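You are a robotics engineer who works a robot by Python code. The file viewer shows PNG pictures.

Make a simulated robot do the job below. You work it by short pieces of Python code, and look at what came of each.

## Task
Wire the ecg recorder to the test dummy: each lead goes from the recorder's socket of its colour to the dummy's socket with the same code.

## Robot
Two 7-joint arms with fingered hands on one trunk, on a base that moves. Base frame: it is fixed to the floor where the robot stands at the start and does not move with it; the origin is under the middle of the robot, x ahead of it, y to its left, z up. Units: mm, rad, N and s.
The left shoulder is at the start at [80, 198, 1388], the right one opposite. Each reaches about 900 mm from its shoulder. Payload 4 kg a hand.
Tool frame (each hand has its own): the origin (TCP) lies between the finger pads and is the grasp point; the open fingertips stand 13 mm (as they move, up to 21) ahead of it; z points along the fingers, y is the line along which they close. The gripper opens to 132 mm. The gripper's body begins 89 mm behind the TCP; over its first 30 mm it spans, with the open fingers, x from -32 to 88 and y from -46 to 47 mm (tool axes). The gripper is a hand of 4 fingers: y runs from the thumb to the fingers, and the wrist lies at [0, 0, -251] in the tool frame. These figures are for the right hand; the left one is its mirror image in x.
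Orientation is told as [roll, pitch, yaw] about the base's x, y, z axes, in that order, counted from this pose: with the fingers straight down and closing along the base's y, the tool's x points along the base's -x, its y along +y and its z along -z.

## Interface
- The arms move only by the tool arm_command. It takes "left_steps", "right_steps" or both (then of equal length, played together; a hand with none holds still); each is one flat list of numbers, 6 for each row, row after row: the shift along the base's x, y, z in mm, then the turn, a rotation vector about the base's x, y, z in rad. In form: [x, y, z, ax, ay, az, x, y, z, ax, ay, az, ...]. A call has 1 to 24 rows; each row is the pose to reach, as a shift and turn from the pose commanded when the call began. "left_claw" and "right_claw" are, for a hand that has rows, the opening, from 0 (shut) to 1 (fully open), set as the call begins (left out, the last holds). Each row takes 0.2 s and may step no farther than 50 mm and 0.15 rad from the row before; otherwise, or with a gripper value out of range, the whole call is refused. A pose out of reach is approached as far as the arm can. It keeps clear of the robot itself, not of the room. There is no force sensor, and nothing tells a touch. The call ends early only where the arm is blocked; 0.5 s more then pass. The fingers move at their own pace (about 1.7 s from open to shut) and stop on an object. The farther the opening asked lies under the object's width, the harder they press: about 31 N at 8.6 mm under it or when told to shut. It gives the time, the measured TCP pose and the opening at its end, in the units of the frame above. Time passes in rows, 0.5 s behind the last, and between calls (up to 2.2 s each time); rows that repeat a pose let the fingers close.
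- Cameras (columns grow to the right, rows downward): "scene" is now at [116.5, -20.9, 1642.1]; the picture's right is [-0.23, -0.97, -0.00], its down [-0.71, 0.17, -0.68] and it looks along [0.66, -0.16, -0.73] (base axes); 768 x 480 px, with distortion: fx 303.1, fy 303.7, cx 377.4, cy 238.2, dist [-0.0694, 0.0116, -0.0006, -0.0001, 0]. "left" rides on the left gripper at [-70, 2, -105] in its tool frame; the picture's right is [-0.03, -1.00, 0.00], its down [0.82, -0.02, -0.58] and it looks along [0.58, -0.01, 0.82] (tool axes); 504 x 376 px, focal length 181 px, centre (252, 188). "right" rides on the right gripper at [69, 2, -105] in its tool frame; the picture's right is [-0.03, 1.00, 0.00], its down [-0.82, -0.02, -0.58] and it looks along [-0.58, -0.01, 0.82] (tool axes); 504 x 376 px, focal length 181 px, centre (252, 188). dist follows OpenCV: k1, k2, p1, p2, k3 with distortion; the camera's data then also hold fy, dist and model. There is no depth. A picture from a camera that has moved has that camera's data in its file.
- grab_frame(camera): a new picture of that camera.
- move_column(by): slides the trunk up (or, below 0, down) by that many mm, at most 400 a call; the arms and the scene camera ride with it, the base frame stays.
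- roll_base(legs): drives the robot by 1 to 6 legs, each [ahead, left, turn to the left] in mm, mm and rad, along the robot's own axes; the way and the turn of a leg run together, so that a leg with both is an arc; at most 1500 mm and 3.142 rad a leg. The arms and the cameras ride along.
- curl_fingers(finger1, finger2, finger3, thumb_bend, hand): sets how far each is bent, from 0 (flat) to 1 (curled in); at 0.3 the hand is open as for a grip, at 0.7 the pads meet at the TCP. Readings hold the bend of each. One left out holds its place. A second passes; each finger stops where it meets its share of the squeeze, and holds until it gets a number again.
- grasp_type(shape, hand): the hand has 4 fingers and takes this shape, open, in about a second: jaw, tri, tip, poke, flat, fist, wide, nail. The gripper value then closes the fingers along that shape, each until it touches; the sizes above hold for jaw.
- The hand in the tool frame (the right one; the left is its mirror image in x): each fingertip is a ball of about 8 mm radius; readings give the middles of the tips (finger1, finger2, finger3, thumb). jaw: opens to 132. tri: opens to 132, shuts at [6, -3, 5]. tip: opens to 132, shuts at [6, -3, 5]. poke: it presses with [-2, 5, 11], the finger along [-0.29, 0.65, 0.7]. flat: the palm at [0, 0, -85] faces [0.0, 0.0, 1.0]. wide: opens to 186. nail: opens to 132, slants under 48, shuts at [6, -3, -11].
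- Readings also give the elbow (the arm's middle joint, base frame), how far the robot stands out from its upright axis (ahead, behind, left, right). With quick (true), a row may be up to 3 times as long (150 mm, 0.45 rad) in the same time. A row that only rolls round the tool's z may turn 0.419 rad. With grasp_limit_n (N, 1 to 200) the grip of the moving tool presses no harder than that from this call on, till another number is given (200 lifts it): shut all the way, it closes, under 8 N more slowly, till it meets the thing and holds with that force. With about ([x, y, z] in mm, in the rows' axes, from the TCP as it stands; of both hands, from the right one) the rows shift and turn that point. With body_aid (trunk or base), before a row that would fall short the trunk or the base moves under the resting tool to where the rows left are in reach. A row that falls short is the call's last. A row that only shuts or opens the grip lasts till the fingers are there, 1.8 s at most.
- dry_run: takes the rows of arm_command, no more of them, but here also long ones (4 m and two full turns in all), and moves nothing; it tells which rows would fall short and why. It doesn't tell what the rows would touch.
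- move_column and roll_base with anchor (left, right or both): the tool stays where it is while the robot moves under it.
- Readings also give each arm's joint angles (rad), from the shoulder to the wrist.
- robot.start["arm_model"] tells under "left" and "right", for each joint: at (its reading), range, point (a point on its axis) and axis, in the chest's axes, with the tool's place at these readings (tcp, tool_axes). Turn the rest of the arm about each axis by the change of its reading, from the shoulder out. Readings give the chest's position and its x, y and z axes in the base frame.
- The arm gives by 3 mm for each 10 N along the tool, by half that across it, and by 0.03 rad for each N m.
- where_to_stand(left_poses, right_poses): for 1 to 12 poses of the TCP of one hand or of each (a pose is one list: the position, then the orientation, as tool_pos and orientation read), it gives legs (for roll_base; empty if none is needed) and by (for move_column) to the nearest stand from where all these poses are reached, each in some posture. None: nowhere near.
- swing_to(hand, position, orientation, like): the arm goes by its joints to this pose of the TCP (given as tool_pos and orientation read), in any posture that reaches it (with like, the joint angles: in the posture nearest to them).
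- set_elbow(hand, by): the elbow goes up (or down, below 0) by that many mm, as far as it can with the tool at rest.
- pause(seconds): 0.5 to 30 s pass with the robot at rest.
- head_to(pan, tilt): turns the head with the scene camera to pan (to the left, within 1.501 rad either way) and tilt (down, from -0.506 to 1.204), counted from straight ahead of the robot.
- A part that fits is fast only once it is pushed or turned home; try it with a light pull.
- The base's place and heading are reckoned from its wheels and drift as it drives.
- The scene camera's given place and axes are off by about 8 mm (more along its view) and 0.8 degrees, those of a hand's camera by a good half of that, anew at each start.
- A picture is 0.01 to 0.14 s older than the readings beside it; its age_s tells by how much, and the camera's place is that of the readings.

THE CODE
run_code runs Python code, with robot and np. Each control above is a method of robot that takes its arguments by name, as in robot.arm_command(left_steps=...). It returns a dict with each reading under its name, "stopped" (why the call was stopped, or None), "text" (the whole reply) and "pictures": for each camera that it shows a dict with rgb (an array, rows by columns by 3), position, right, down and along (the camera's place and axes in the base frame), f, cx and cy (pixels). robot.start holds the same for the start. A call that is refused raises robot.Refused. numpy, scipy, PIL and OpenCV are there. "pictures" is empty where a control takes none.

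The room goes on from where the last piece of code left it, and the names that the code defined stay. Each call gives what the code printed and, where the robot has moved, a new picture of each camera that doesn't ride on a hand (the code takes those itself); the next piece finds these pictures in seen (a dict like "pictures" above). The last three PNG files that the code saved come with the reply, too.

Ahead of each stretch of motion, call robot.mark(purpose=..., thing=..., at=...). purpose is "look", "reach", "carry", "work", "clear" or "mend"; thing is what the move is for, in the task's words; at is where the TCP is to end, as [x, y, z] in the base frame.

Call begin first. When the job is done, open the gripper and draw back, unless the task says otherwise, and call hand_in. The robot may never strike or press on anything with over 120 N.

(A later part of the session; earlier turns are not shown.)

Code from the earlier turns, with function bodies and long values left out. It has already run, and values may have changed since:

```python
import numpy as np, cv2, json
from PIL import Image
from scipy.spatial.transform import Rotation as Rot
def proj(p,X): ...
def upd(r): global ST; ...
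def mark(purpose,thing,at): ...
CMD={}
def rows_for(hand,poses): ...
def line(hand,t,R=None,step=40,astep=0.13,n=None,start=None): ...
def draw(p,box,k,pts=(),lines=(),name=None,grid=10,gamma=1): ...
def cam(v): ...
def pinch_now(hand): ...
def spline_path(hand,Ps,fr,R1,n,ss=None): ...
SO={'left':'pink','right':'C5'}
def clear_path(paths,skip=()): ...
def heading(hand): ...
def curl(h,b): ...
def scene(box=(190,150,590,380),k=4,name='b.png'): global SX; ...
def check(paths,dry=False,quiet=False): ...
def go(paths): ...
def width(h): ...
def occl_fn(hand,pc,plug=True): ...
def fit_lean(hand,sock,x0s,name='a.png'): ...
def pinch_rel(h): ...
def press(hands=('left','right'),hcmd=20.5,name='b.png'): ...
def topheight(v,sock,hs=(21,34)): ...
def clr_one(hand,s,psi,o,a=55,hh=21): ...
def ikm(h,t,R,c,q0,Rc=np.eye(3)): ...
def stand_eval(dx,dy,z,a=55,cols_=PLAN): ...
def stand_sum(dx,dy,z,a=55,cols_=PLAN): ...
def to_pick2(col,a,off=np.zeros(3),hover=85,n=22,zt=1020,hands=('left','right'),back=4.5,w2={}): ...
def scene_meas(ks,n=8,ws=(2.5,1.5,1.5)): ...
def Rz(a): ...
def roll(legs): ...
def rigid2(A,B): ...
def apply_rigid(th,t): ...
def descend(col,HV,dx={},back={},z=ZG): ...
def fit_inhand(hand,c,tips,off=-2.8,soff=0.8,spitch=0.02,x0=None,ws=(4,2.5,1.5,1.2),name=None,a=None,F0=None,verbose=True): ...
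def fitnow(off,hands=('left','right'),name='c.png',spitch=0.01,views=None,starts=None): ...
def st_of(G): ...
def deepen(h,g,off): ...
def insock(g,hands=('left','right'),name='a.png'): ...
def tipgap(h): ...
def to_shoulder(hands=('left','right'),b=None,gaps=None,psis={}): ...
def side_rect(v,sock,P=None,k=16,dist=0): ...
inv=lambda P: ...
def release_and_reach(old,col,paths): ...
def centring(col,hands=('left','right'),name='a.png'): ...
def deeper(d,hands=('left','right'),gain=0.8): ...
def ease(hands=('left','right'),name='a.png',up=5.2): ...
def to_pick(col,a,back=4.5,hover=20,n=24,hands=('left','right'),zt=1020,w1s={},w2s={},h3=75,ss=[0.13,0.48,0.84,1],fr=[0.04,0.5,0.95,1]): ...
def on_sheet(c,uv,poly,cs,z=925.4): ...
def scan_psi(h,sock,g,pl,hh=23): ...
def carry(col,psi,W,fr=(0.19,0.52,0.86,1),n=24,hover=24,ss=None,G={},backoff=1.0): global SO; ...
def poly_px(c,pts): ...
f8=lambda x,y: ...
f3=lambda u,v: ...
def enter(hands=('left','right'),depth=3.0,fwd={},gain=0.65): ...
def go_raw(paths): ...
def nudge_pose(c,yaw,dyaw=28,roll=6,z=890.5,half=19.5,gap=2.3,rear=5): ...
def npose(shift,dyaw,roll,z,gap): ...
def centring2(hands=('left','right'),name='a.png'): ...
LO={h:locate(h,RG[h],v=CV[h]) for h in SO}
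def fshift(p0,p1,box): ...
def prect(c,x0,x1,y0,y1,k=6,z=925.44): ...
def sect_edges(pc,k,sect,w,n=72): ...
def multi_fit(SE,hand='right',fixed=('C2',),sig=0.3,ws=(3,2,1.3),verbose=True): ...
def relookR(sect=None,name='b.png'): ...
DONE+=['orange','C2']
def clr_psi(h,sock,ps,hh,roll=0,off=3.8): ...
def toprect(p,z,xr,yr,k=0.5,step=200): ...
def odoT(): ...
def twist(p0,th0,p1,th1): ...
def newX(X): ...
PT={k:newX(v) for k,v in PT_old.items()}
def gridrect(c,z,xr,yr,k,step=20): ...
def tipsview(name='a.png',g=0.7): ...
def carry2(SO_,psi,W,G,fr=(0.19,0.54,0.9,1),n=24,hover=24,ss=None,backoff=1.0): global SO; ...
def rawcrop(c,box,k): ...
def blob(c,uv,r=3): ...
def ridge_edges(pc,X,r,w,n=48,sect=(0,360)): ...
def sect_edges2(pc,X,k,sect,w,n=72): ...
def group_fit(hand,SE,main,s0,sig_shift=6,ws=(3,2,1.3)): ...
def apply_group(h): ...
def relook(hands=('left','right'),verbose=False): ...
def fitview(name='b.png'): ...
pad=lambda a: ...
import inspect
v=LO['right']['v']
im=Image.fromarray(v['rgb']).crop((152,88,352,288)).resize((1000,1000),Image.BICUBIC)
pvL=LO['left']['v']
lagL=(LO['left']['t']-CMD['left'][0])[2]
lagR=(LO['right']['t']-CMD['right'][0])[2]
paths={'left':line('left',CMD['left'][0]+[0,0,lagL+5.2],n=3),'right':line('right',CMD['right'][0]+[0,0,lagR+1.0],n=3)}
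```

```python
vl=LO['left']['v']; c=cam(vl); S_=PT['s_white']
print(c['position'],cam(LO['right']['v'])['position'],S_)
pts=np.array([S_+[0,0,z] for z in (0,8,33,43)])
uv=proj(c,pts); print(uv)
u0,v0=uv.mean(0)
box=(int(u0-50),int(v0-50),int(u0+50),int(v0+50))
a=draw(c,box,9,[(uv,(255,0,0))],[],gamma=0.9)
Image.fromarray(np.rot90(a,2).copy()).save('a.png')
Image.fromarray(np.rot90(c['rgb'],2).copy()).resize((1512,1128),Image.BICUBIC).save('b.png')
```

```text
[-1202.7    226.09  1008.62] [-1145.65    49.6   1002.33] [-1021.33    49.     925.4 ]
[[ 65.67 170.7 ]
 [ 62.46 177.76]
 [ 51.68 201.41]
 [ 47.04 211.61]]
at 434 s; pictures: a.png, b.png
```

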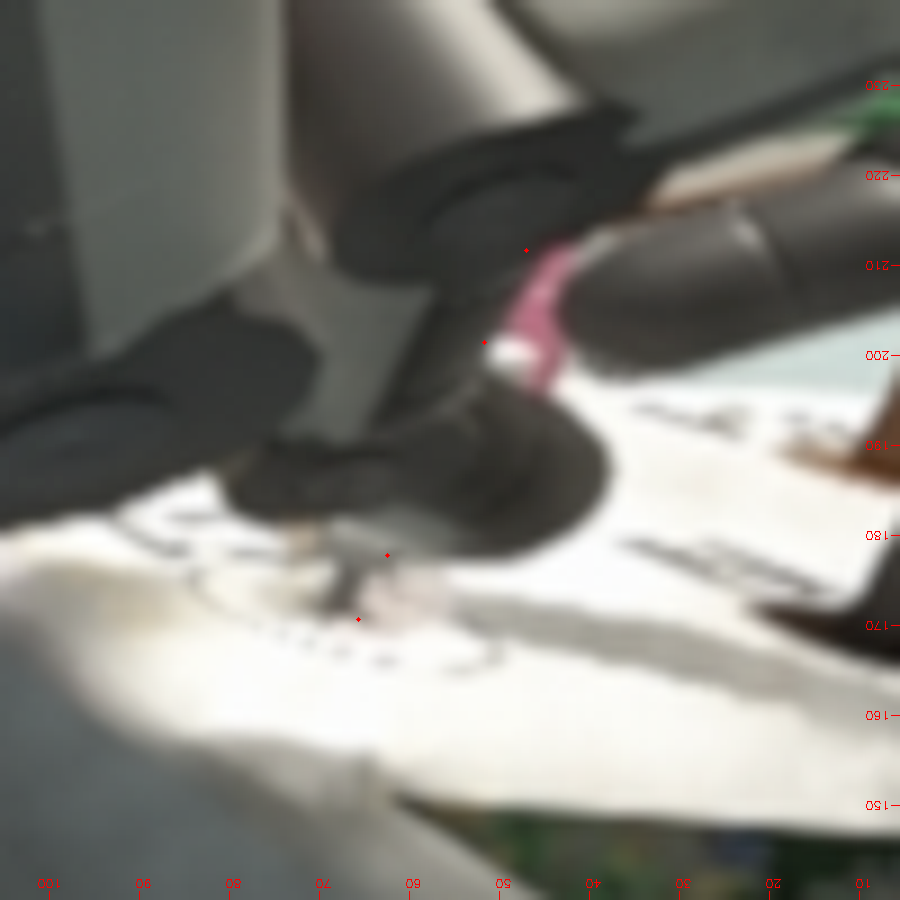

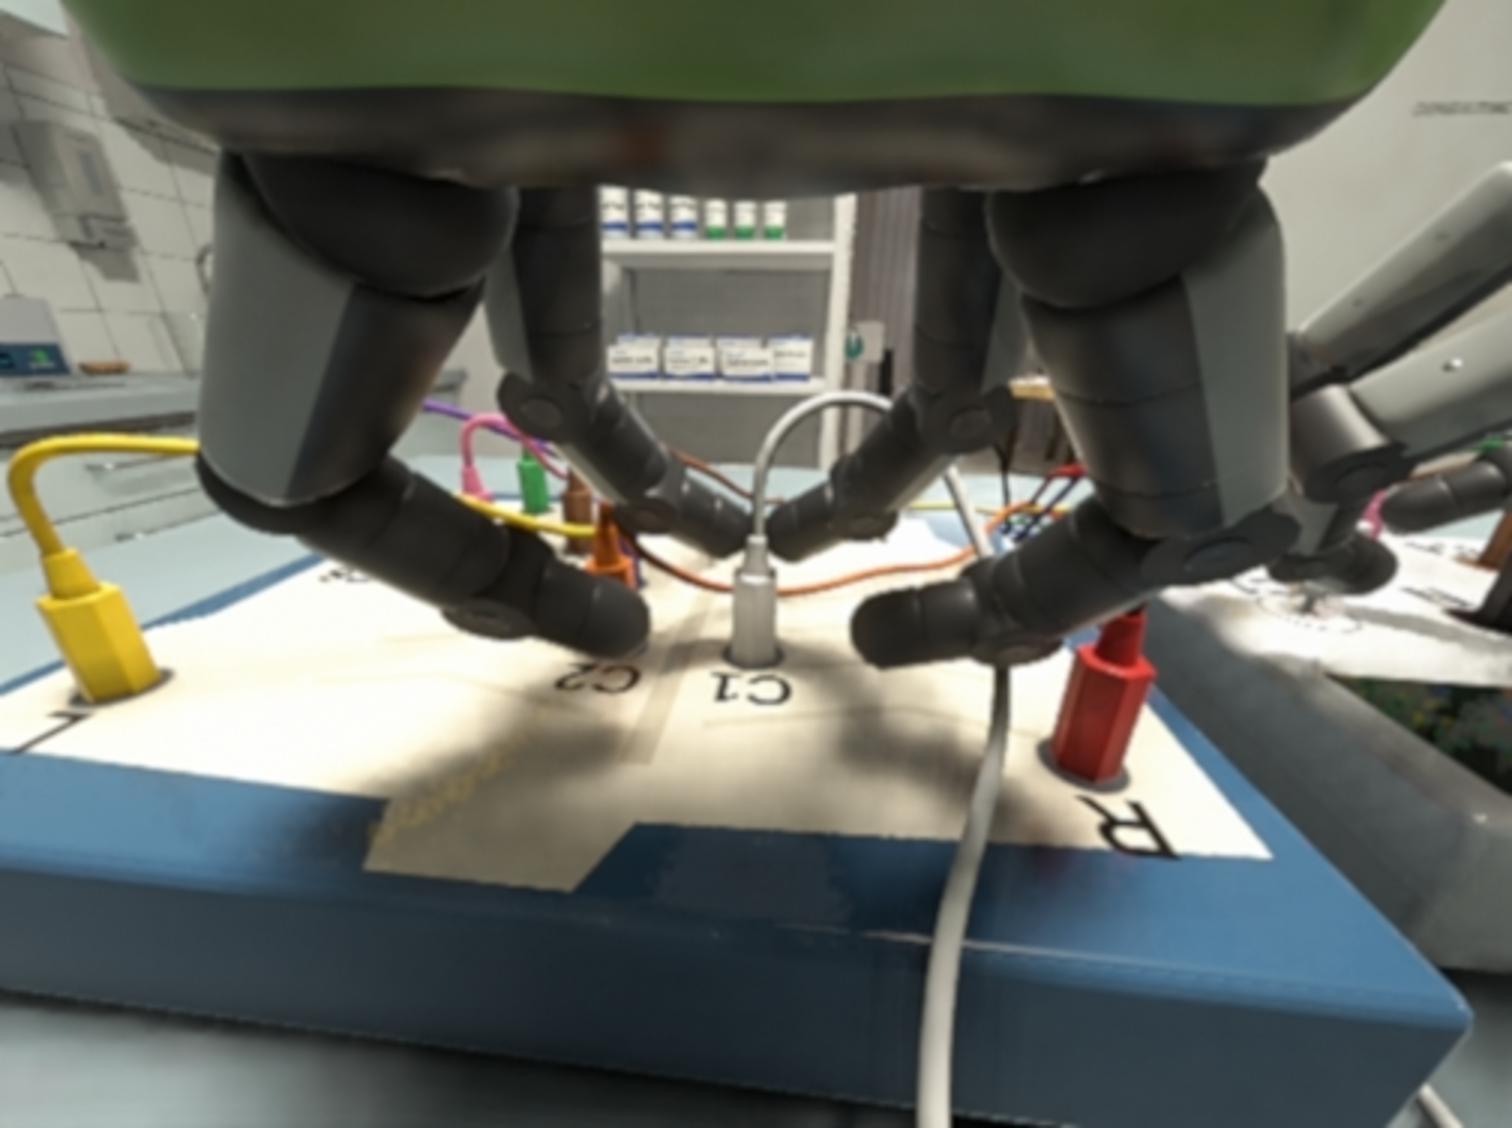

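```python
h='right'
curl(h,0.70)
relook((h,))
print(pinch_rel(h)[1],round(width(h),1))
a1=side_rect(LO[h]['v'],'white',k=14)
up=pinch_rel(h)[0][2]
t=CMD[h][0]+np.array([0.3,-0.6,0])
a_=line(h,t+[0,0,-3],n=1); paths={h:a_+line(h,t+[0,0,20.5-up],n=6,start=a_[-1])}
mark('work','recorder plug of the white lead',paths[h][-1][0])
try: go(paths)
except Exception as e:
    print('check failed',e); go_raw(paths)
relook((h,))
print('pinch',pinch_rel(h)[1],'lag %.1f'%(LO[h]['t']-CMD[h][0])[2],topheight(LO[h]['v'],'white'),round(width(h),1))
Image.fromarray(np.hstack([a1,side_rect(LO[h]['v'],'white',k=14)])).save('b.png')
```

```text
R186 dv [0.02 0.39 0.43] {'white': 47, 'black': 45, 'purple': 21, 'green': 25}
R202 dv [ 0.03 -0.16 -0.75] {'white': 48, 'green': 23}
shift [-0.    0.02] yaw 0.0003 {'black': [0.21, -0.52, -0.41], 'green': [-0.03, 0.06, 0.03], 'purple': [-0.03, -1.23, 0.01], 'white': [-0.0, 0.0, -0.36]} med res 0.08
[ 1.48  0.58 37.38] 19.0
R186 dv [ 0.06  0.14 -0.16] {'white': 47, 'black': 45, 'purple': 21, 'green': 25}
R203 dv [-0.1   0.87  0.3 ] {'white': 48, 'green': 23}
shift [-0.65  0.14] yaw -0.0001 {'black': [0.21, -0.53, -0.41], 'green': [-0.04, 0.04, 0.02], 'purple': [-0.04, -1.23, 0.01], 'white': [-0.0, 0.0, -0.35]} med res 0.08
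pinch [ 1.72  0.46 29.66] lag 8.5 26.2 17.9
at 437 s; pictures: scene, b.png
```

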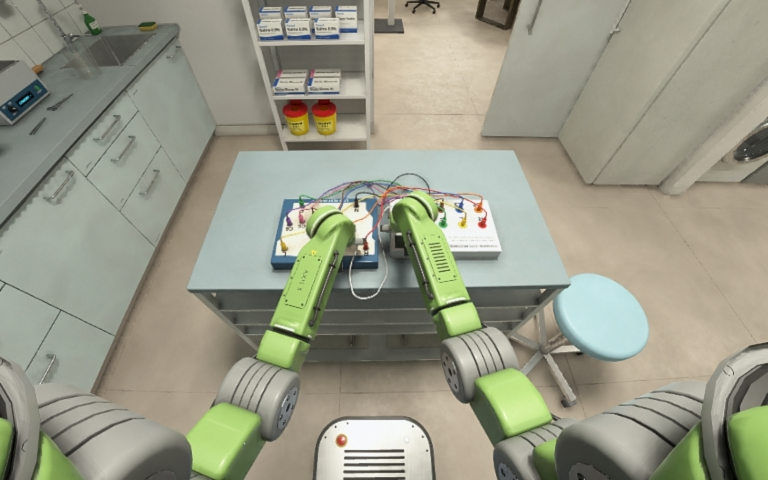

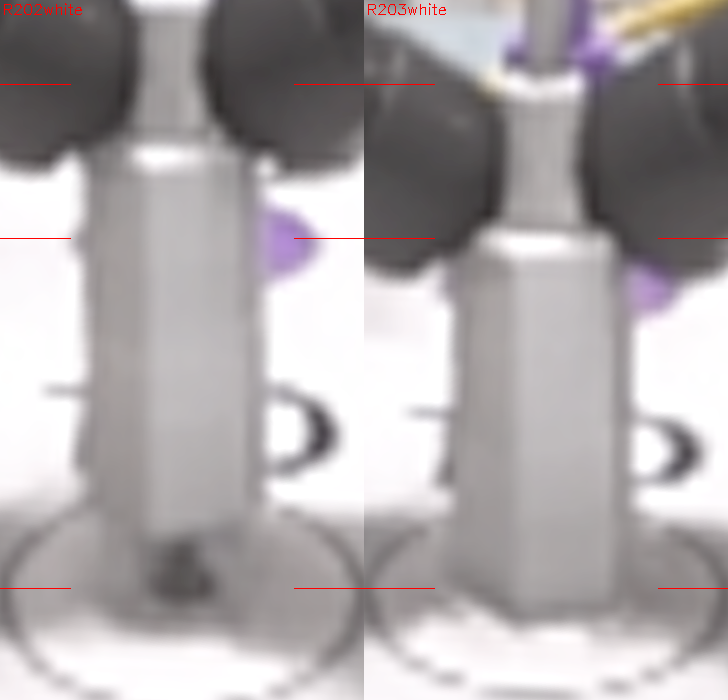

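```python
h='right'; pv=LO[h]['v']
paths={h:line(h,CMD[h][0]+[-0.3,0,-2.5],n=2)}
mark('work','recorder plug of the white lead',paths[h][-1][0])
try: go(paths)
except Exception as e:
    print('check failed',e); go_raw(paths)
relook((h,))
print('pinch',pinch_rel(h)[1],'lag %.1f'%(LO[h]['t']-CMD[h][0])[2],topheight(LO[h]['v'],'white'),round(width(h),1))
Image.fromarray(np.hstack([side_rect(pv,'white',k=14),side_rect(LO[h]['v'],'white',k=14)])).save('b.png')
```

```text
R186 dv [0.16 0.13 0.08] {'white': 47, 'black': 45, 'purple': 21, 'green': 25}
R204 dv [-0.18  0.76 -1.28] {'white': 48, 'green': 21}
shift [0.11 0.07] yaw 0.0003 {'black': [0.21, -0.47, -0.42], 'green': [-0.03, 0.11, 0.03], 'purple': [-0.05, -1.23, 0.01], 'white': [-0.0, 0.0, -0.4]} med res 0.08
pinch [ 1.89  0.63 29.69] lag 10.9 26.1 18.8
at 438 s; pictures: scene, b.png
```

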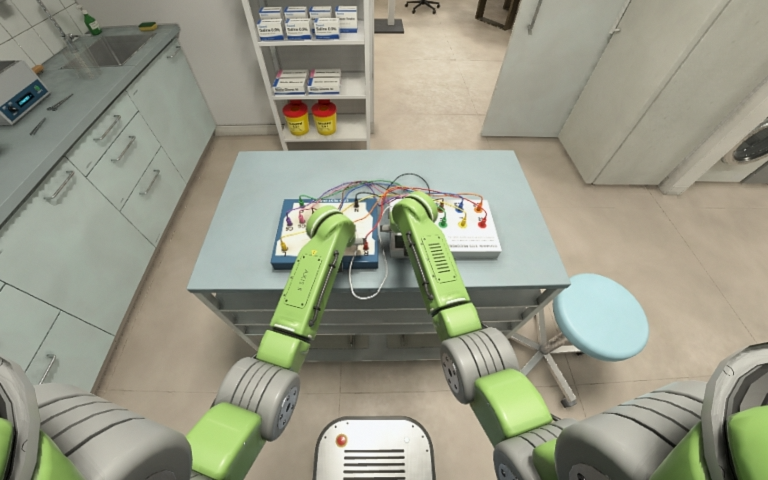

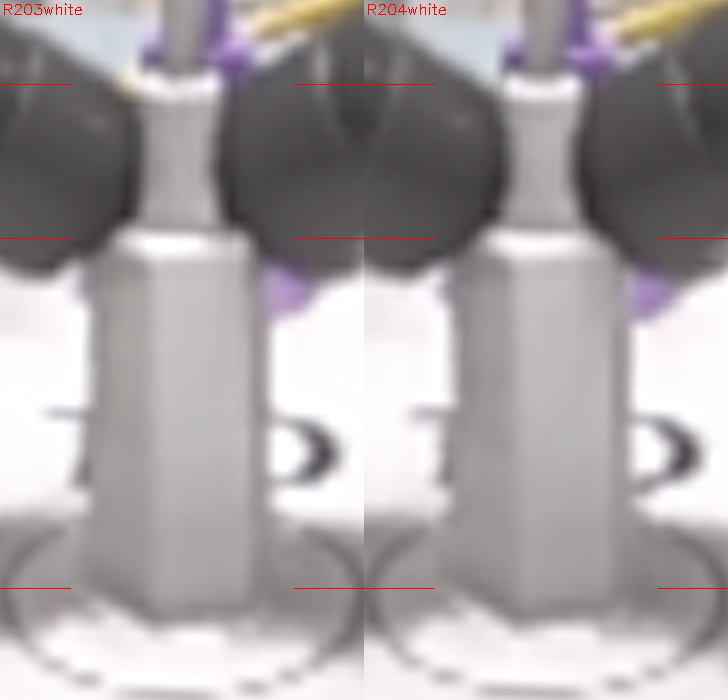

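```python
h='right'; pv=LO[h]['v']
lag=(LO[h]['t']-CMD[h][0])[2]
paths={h:line(h,CMD[h][0]+[0,0,lag+5.2],n=3)}
mark('work','recorder plug of the white lead',paths[h][-1][0])
try: go(paths)
except Exception as e:
    print('check failed',e); go_raw(paths)
relook((h,))
print('pinch',pinch_rel(h)[1],'lag %.1f'%(LO[h]['t']-CMD[h][0])[2],topheight(LO[h]['v'],'white'),round(width(h),1))
Image.fromarray(np.hstack([side_rect(pv,'white',k=14),side_rect(LO[h]['v'],'white',k=14)])).save('b.png')
c=cam(LO[h]['v'])
Image.fromarray(np.rot90(c['rgb'],2).copy()).resize((1512,1128),Image.BICUBIC).save('a.png')
```

```text
R186 dv [0.29 0.21 0.12] {'white': 47, 'black': 45, 'purple': 21, 'green': 25}
R205 dv [-0.38 -1.24 -0.22] {'white': 48, 'green': 23}
shift [0.21 0.13] yaw 0.0001 {'black': [0.2, -0.53, -0.41], 'green': [-0.04, 0.06, 0.03], 'purple': [-0.03, -1.24, 0.01], 'white': [-0.0, 0.0, -0.35]} med res 0.07
pinch [-0.01 -0.16 33.32] lag -1.2 25.8 17.9
at 439 s; pictures: scene, b.png, a.png
```

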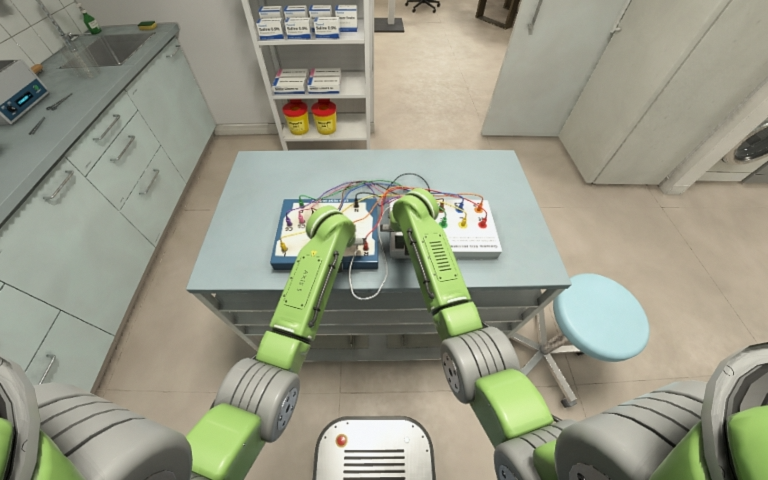

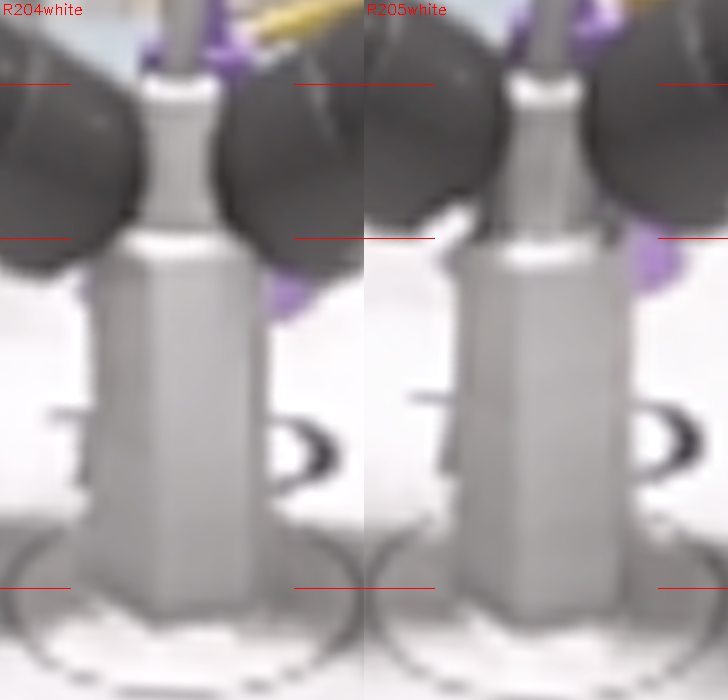

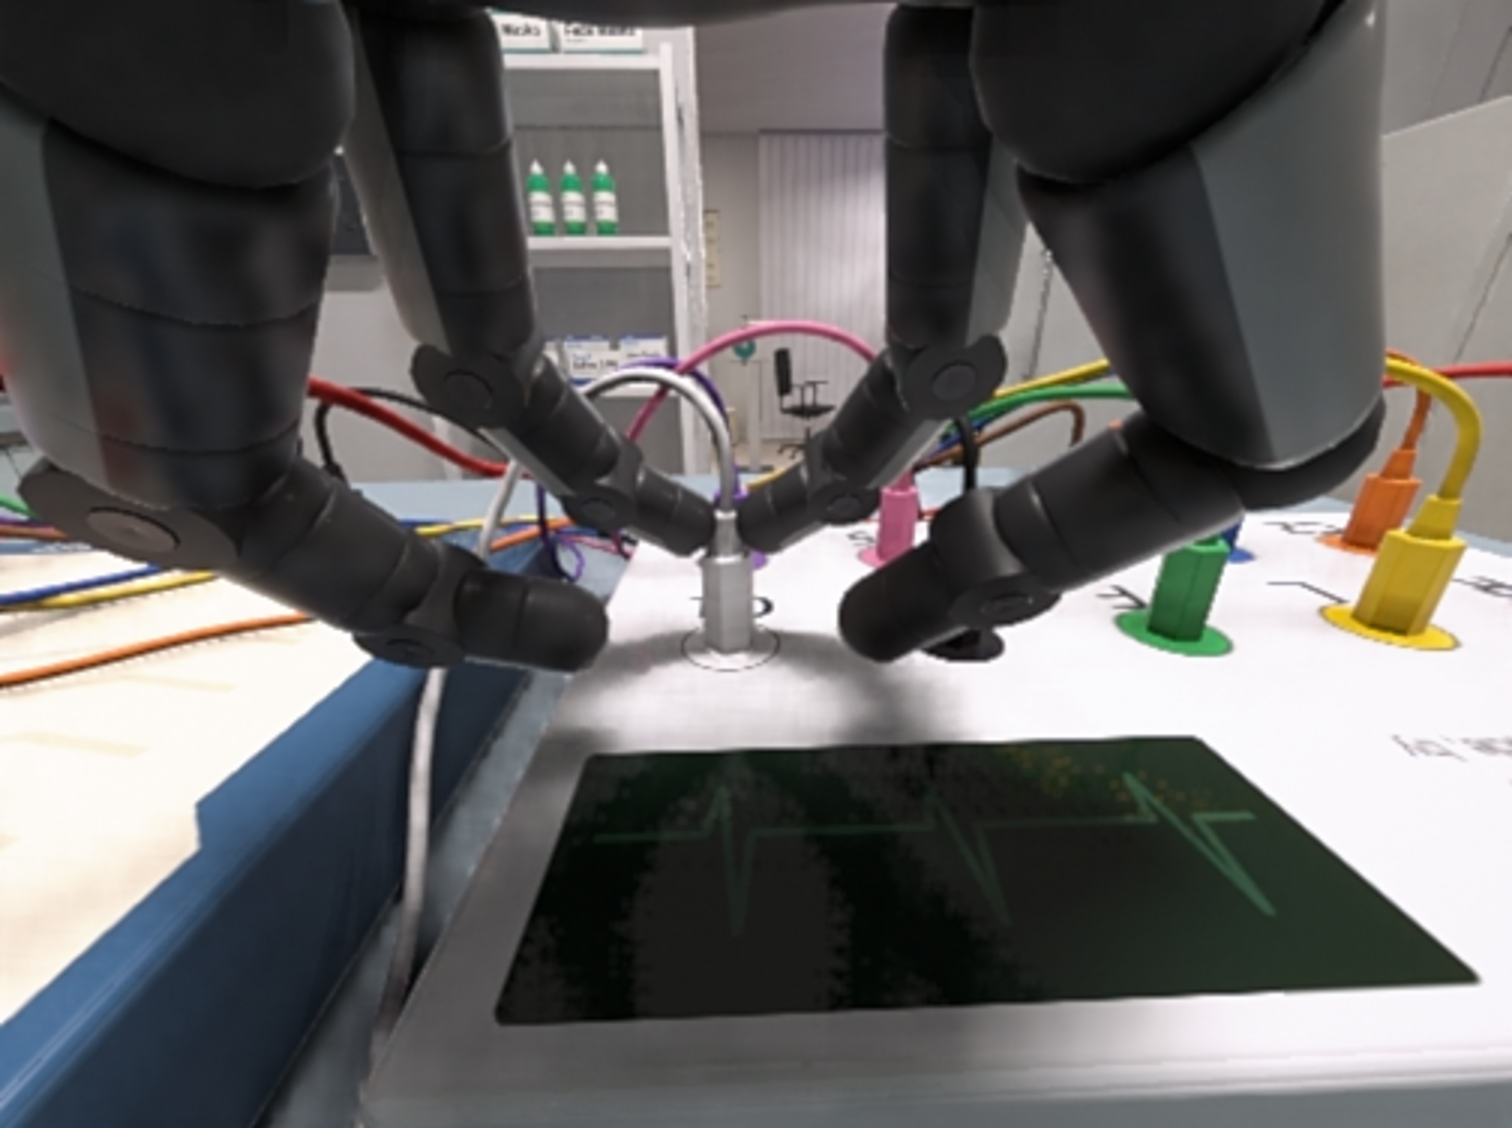

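```python
P1={};P2={}
for h,sg in (('left',1),('right',-1)):
    p0=pinch_now(h); fw=heading(h); up=np.array([0,0,1.]); sd=np.array([0,sg,0.])
    end=np.array([-1245,400 if h=='left' else -110,1100.])
    W=[p0-fw*16+up*4,p0-fw*38+up*16,p0-fw*62+up*48+sd*4,p0-fw*105+up*100+sd*60,end]
    P1[h]=spline_path(h,W,[0,0,0,0,0],CMD[h][1],14,ss=[2/14,4/14,6/14,10/14,1])
    print(h,p0,P1[h][-1][0])
clear_path(P1,skip=('C1','white'))
print(check(P1,dry=True))
```

```text
left [-1069.85   237.57   961.3 ] [-1262.78   398.76  1094.39]
right [-1020.71    48.26   960.57] [-1262.81  -109.38  1094.39]
left {'table': '68@0', 'box': '23@0', 'plugs': '14@0'}
right {'table': '67@0', 'box': '22@0', 'plugs': '24@0'}
hands apart 57
left 14 step 40 0.000 ik 0.4 min [-0.33 -1.09  1.05  1.03  0.21 -1.89 -1.08] max [ 0.22 -0.3   1.4   1.81  0.68 -1.46 -0.67] end [ 0.22 -1.09  1.4   1.81  0.68 -1.89 -1.08] | trunk margin -26 row 14
right 14 step 49 0.000 ik 0.4 min [-0.28 -1.01  0.89  0.91  0.25 -1.94 -1.12] max [ 0.23 -0.05  1.36  1.8   0.74 -1.41 -0.8 ] end [ 0.23 -1.01  1.36  1.8   0.74 -1.94 -1.12] | trunk margin -26 row 14
every row is in reach
False
at 439 s; pictures: scene
```

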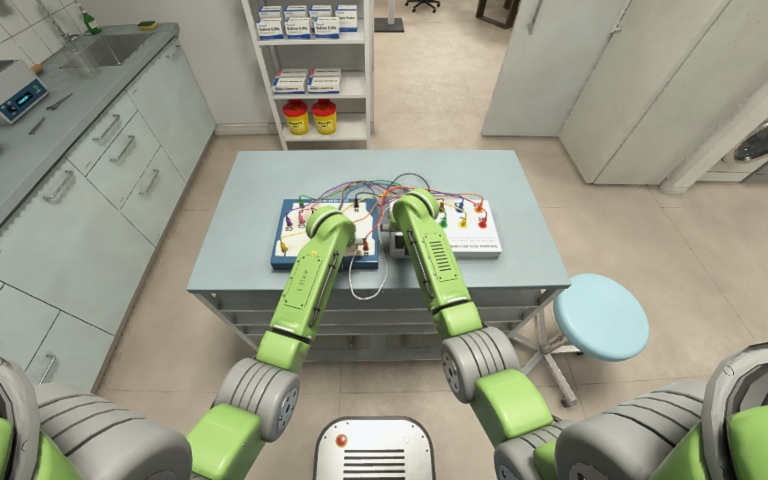

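```python
def retreat(ex,ey,ez,yaw=0.,n=16):
    P={}
    for h,sg in (('left',1),('right',-1)):
        p0=pinch_now(h); fw=heading(h); up=np.array([0,0,1.]); sd=np.array([0,sg,0.])
        end=np.array([ex,152+sg*ey,ez])
        p3=p0-fw*56+up*50+sd*4
        mid=p3+(end-p3)*np.array([0.55,0.42,0.6])
        W=[p0-fw*16+up*4,p0-fw*38+up*16,p3,mid,end]
        R1=Rot.from_rotvec([0,0,sg*yaw]).as_matrix()@CMD[h][1]
        P[h]=spline_path(h,W,[0,0,0,0.45,1],R1,n,ss=[2/n,4/n,6/n,(6+(n-6)/2)/n,1])
    return P
for a in [(-1170,300,1110,0),(-1150,320,1120,0),(-1170,300,1110,0.25),(-1170,300,1110,-0.25),(-1140,300,1130,0.)]:
    print(a); P=retreat(*a); print(check(P))
```

```text
(-1170, 300, 1110, 0)
left 16 step 29 0.000 ik 0.4 min [-0.33 -0.75  1.05  1.03  0.21 -1.95 -1.15] max [ 0.34 -0.3   1.46  1.46  0.77 -1.46 -0.68] end [ 0.34 -0.72  1.46  1.43  0.77 -1.95 -1.15] | trunk margin -15 row 16
right 16 step 27 0.000 ik 0.4 min [-0.28 -0.66  0.89  0.91  0.25 -1.99 -1.14] max [ 0.29 -0.05  1.4   1.45  0.8  -1.41 -0.8 ] end [ 0.29 -0.66  1.4   1.45  0.8  -1.99 -1.14] | trunk margin -6 row 16
False
(-1150, 320, 1120, 0)
left 16 step 31 0.000 ik 0.4 min [-0.33 -0.67  1.05  1.03  0.21 -1.98 -1.16] max [ 0.38 -0.3   1.47  1.39  0.81 -1.46 -0.68] end [ 0.38 -0.6   1.47  1.31  0.81 -1.98 -1.16] | trunk margin -6 row 16
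right 16 step 29 0.000 ik 0.4 min [-0.28 -0.56  0.89  0.91  0.25 -2.01 -1.15] max [ 0.33 -0.05  1.4   1.36  0.84 -1.41 -0.81] end [ 0.33 -0.54  1.4   1.34  0.84 -2.01 -1.15] | trunk margin 2 row 16
False
(-1170, 300, 1110, 0.25)
left 16 step 28 0.030 ik 0.4 min [-0.33 -0.74  1.05  1.03  0.21 -1.94 -0.84] max [ 0.21 -0.3   1.46  1.45  0.56 -1.46 -0.67] end [ 0.21 -0.74  1.46  1.44  0.56 -1.94 -0.84] | trunk margin -6 row 16
right 16 step 27 0.030 ik 0.4 min [-0.28 -0.67  0.89  0.91  0.25 -1.97 -0.88] max [ 0.16 -0.05  1.4   1.46  0.59 -1.41 -0.77] end [ 0.16 -0.67  1.4   1.46  0.59 -1.97 -0.84] | trunk margin 3 row 16
False
(-1170, 300, 1110, -0.25)
left 16 step 29 0.030 ik 0.4 min [-0.33 -0.73  1.05  1.03  0.21 -2.03 -1.4 ] max [ 0.46 -0.3   1.47  1.44  1.   -1.46 -0.68] end [ 0.46 -0.66  1.47  1.34  1.   -2.03 -1.4 ] | trunk margin -17 row 16
right 16 step 27 0.030 ik 0.4 min [-0.28 -0.61  0.89  0.91  0.25 -2.07 -1.38] max [ 0.4  -0.05  1.41  1.41  1.03 -1.41 -0.81] end [ 0.4  -0.6   1.41  1.36  1.03 -2.07 -1.38] | trunk margin -8 row 16
False
(-1140, 300, 1130, 0.0)
left 16 step 29 0.000 ik 0.4 min [-0.33 -0.64  1.05  1.03  0.21 -2.   -1.09] max [ 0.31 -0.3   1.48  1.36  0.78 -1.46 -0.68] end [ 0.31 -0.58  1.48  1.3   0.78 -2.   -1.09] | trunk margin 0 row 16
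right 16 step 27 0.000 ik 0.4 min [-0.28 -0.53  0.89  0.91  0.25 -2.03 -1.09] max [ 0.26 -0.05  1.42  1.33  0.81 -1.41 -0.8 ] end [ 0.26 -0.52  1.42  1.32  0.81 -2.03 -1.09] | trunk margin 9 row 16
False
at 439 s; pictures: none, as the robot has not moved
```

```python
for a in [(-1140,300,1140,0.3),(-1135,320,1130,0.35),(-1130,300,1150,0.25)]:
    print(a); P=retreat(*a); print(check(P)); clear_path(P,skip=('C1','white'))
```

```text
(-1140, 300, 1140, 0.3)
left 16 step 28 0.036 ik 0.4 min [-0.33 -0.62  1.05  1.03  0.21 -2.03 -0.76] max [ 0.17 -0.3   1.51  1.32  0.56 -1.46 -0.66] end [ 0.17 -0.58  1.51  1.28  0.56 -2.03 -0.72] | trunk margin 10 row 16
right 16 step 26 0.036 ik 0.4 min [-0.28 -0.52  0.89  0.91  0.25 -2.06 -0.88] max [ 0.12 -0.05  1.45  1.31  0.59 -1.41 -0.71] end [ 0.12 -0.52  1.45  1.31  0.59 -2.06 -0.73] | trunk margin 18 row 16
True
left {'table': '68@0', 'box': '23@0', 'plugs': '14@0'}
right {'table': '67@0', 'box': '22@0', 'plugs': '24@0'}
hands apart 57
(-1135, 320, 1130, 0.35)
left 16 step 31 0.042 ik 0.4 min [-0.33 -0.61  1.05  1.03  0.21 -1.99 -0.76] max [ 0.21 -0.3   1.48  1.31  0.53 -1.46 -0.66] end [ 0.21 -0.54  1.48  1.25  0.53 -1.99 -0.73] | trunk margin 11 row 16
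right 16 step 28 0.042 ik 0.4 min [-0.28 -0.49  0.89  0.91  0.25 -2.02 -0.88] max [ 0.16 -0.05  1.41  1.29  0.56 -1.41 -0.72] end [ 0.16 -0.48  1.41  1.28  0.56 -2.02 -0.73] | trunk margin 19 row 16
True
left {'table': '68@0', 'box': '23@0', 'plugs': '14@0'}
right {'table': '67@0', 'box': '22@0', 'plugs': '24@0'}
hands apart 57
(-1130, 300, 1150, 0.25)
left 16 step 29 0.030 ik 0.3 min [-0.33 -0.59  1.05  1.03  0.21 -2.05 -0.77] max [ 0.19 -0.3   1.52  1.3   0.61 -1.46 -0.67] end [ 0.19 -0.53  1.52  1.24  0.61 -2.05 -0.77] | trunk margin 14 row 16
right 16 step 27 0.030 ik 0.4 min [-0.28 -0.47  0.89  0.91  0.25 -2.08 -0.88] max [ 0.14 -0.05  1.46  1.28  0.64 -1.41 -0.75] end [ 0.14 -0.47  1.46  1.27  0.64 -2.08 -0.77] | trunk margin 21 row 16
True
left {'table': '68@0', 'box': '23@0', 'plugs': '14@0'}
right {'table': '67@0', 'box': '22@0', 'plugs': '24@0'}
hands apart 57
at 439 s; pictures: none, as the robot has not moved
```

```python
PR=retreat(-1138,320,1138,0.33); assert check(PR,quiet=True)
mark('clear','plugs of the white lead',PR['left'][5][0])
curl('left',0.65); curl('right',0.65)
go({h:PR[h][:6] for h in PR})
DONE+=['white','C1']
ims=[np.rot90(robot.grab_frame(camera=h)['pictures'][h]['rgb'],2) for h in ('left','right')]
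Image.fromarray(ims[0].copy()).resize((1512,1128),Image.BICUBIC).save('a.png')
Image.fromarray(ims[1].copy()).resize((1512,1128),Image.BICUBIC).save('b.png')
```

```text
at 443 s; pictures: scene, a.png, b.png
```

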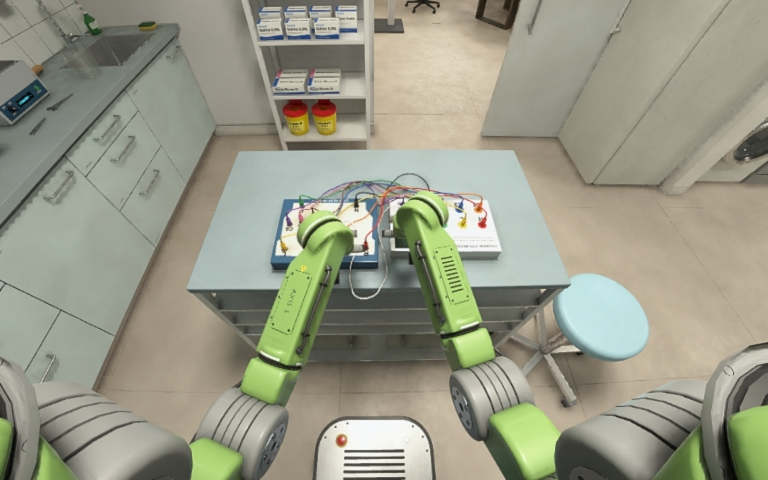

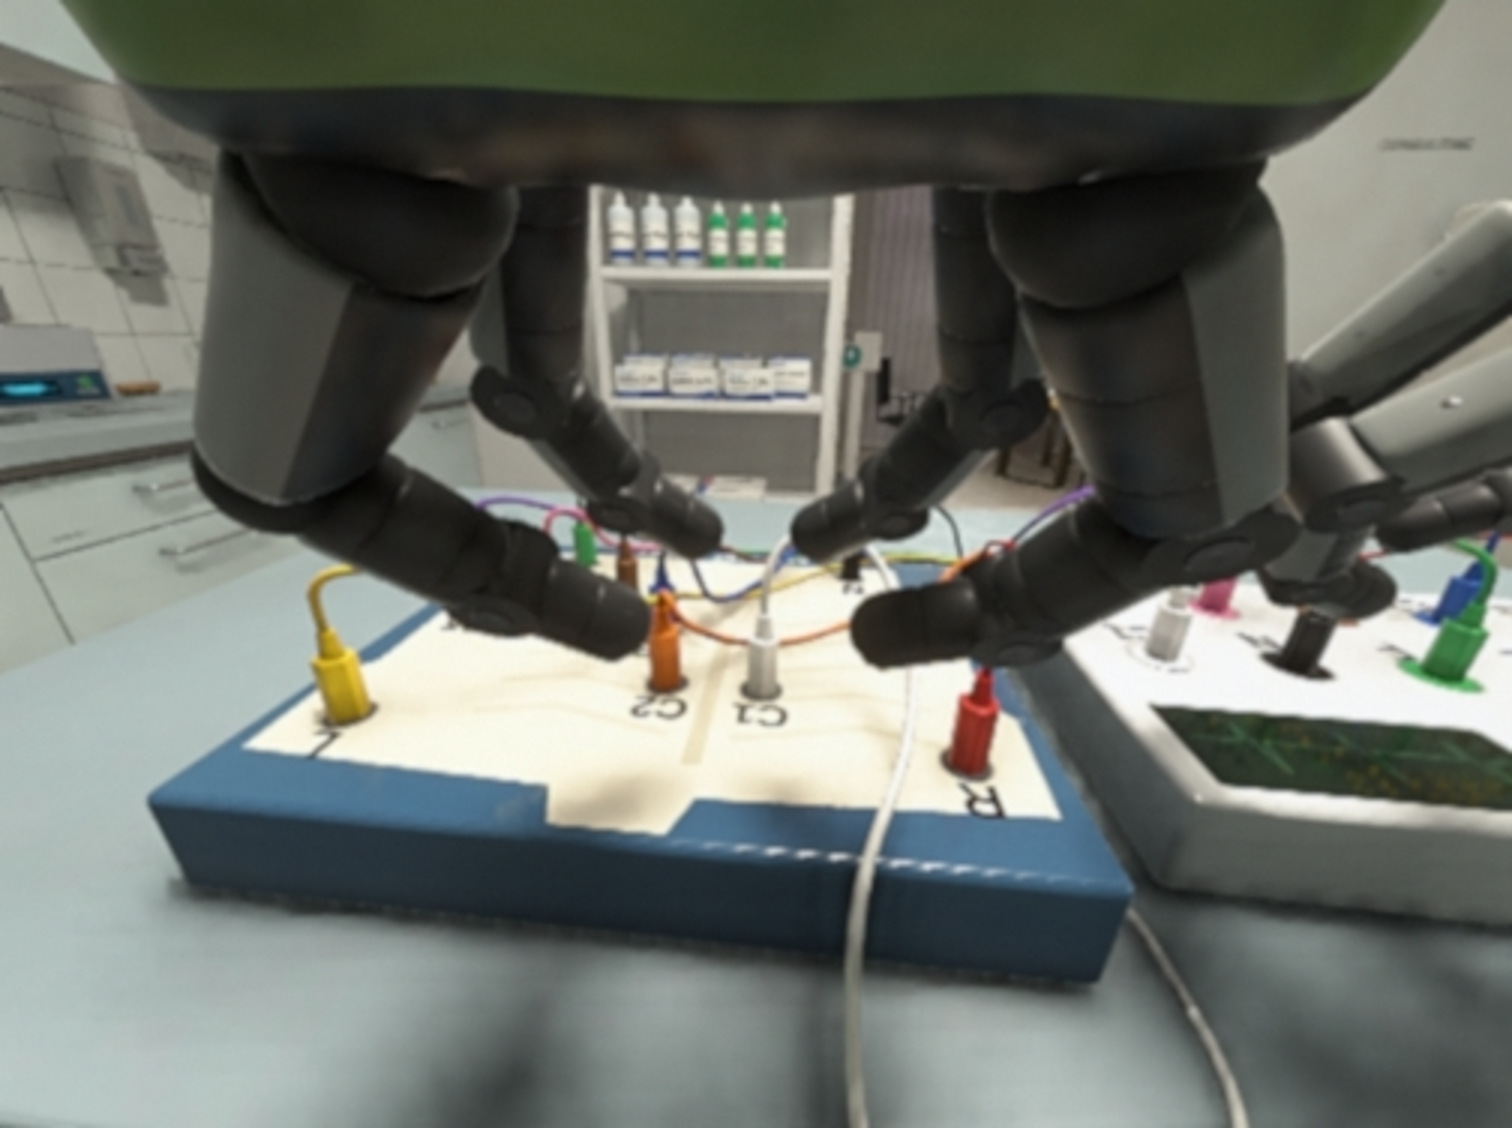

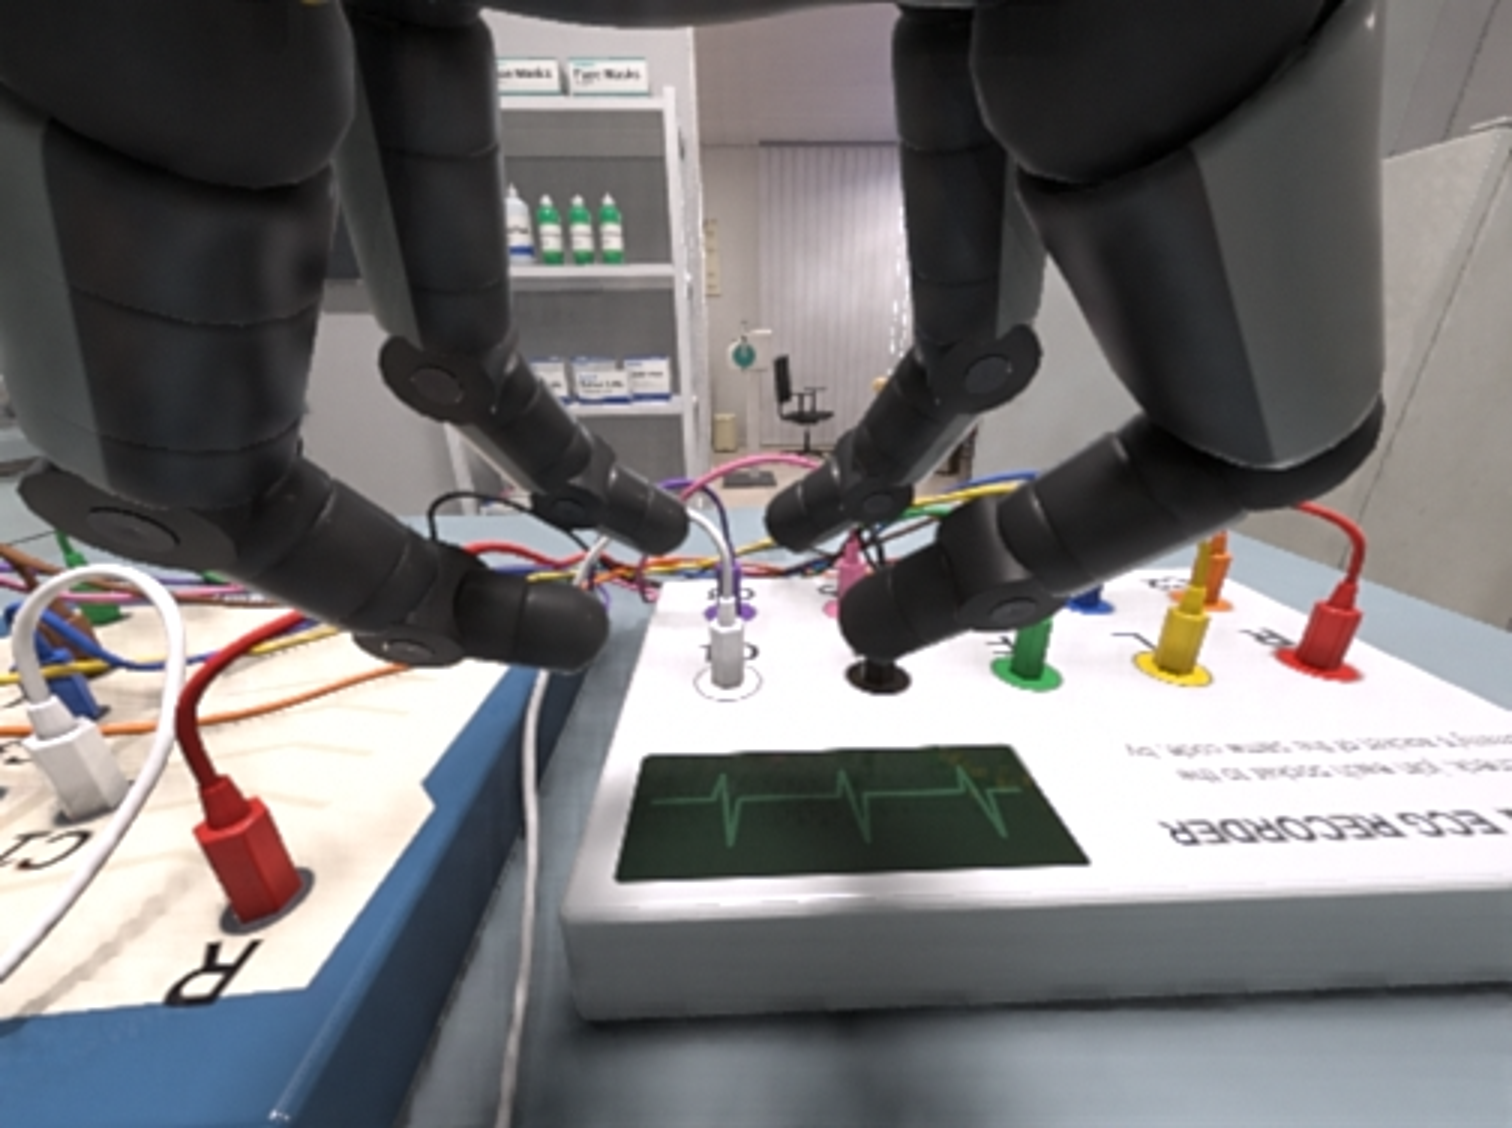

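```python
mark('clear','hands away from the wired recorder and dummy',PR['left'][-1][0])
P={h:PR[h][6:] for h in PR}
assert check(P,quiet=True)
r=upd(robot.arm_command(left_steps=rows_for('left',P['left']),right_steps=rows_for('right',P['right']),left_claw=1.0,right_claw=1.0))
for h in P: CMD[h]=P[h][-1]
print(r['text'][:700])
scene((260,165,520,305),7,'b.png')
ims=[np.rot90(robot.grab_frame(camera=h)['pictures'][h]['rgb'],2) for h in ('left','right')]
Image.fromarray(ims[0].copy()).resize((1512,1128),Image.BICUBIC).save('a.png')
Image.fromarray(ims[1].copy()).resize((1512,1128),Image.BICUBIC).save('c.png')
```

```text
time_s: 446.0
left_tool_pos: [1025.1, -704.2, 1135.1]
left_orientation: [-0.003, 0.572, 0.175]
left_grip_width: 131.5
left_shape: nail
left_bend: [0.3, 0.3, 0.3, 0.3]
left_fingertips: [[-17.5, 74.2, 5.5], [18.2, 73.8, 4.5], [17.7, -73.7, 5.3], [-18.1, -73.8, 5.4]]
left_joint angles: [0.215, -0.55, 1.515, 1.243, 0.56, -2.012, -0.745]
left_elbow: [1427.1, -683.7, 1193.3]
right_tool_pos: [1164.1, -92.7, 1131.6]
right_orientation: [0.0, -0.574, 2.557]
right_grip_width: 131.5
right_shape: nail
right_bend: [0.3, 0.3, 0.3, 0.3]
right_fingertips: [[18.4, 74.3, 5.3], [-17.1, 73.8, 5.2], [-18.7, -73.7, 5.2], [17.8, -74.2, 4.3]]
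right_joint angles: [0.169, -0.489, 1.417, 1.306, 0.592, -2.049, -0.74]
ri
at 446 s; pictures: scene, b.png, a.png, c.png
```

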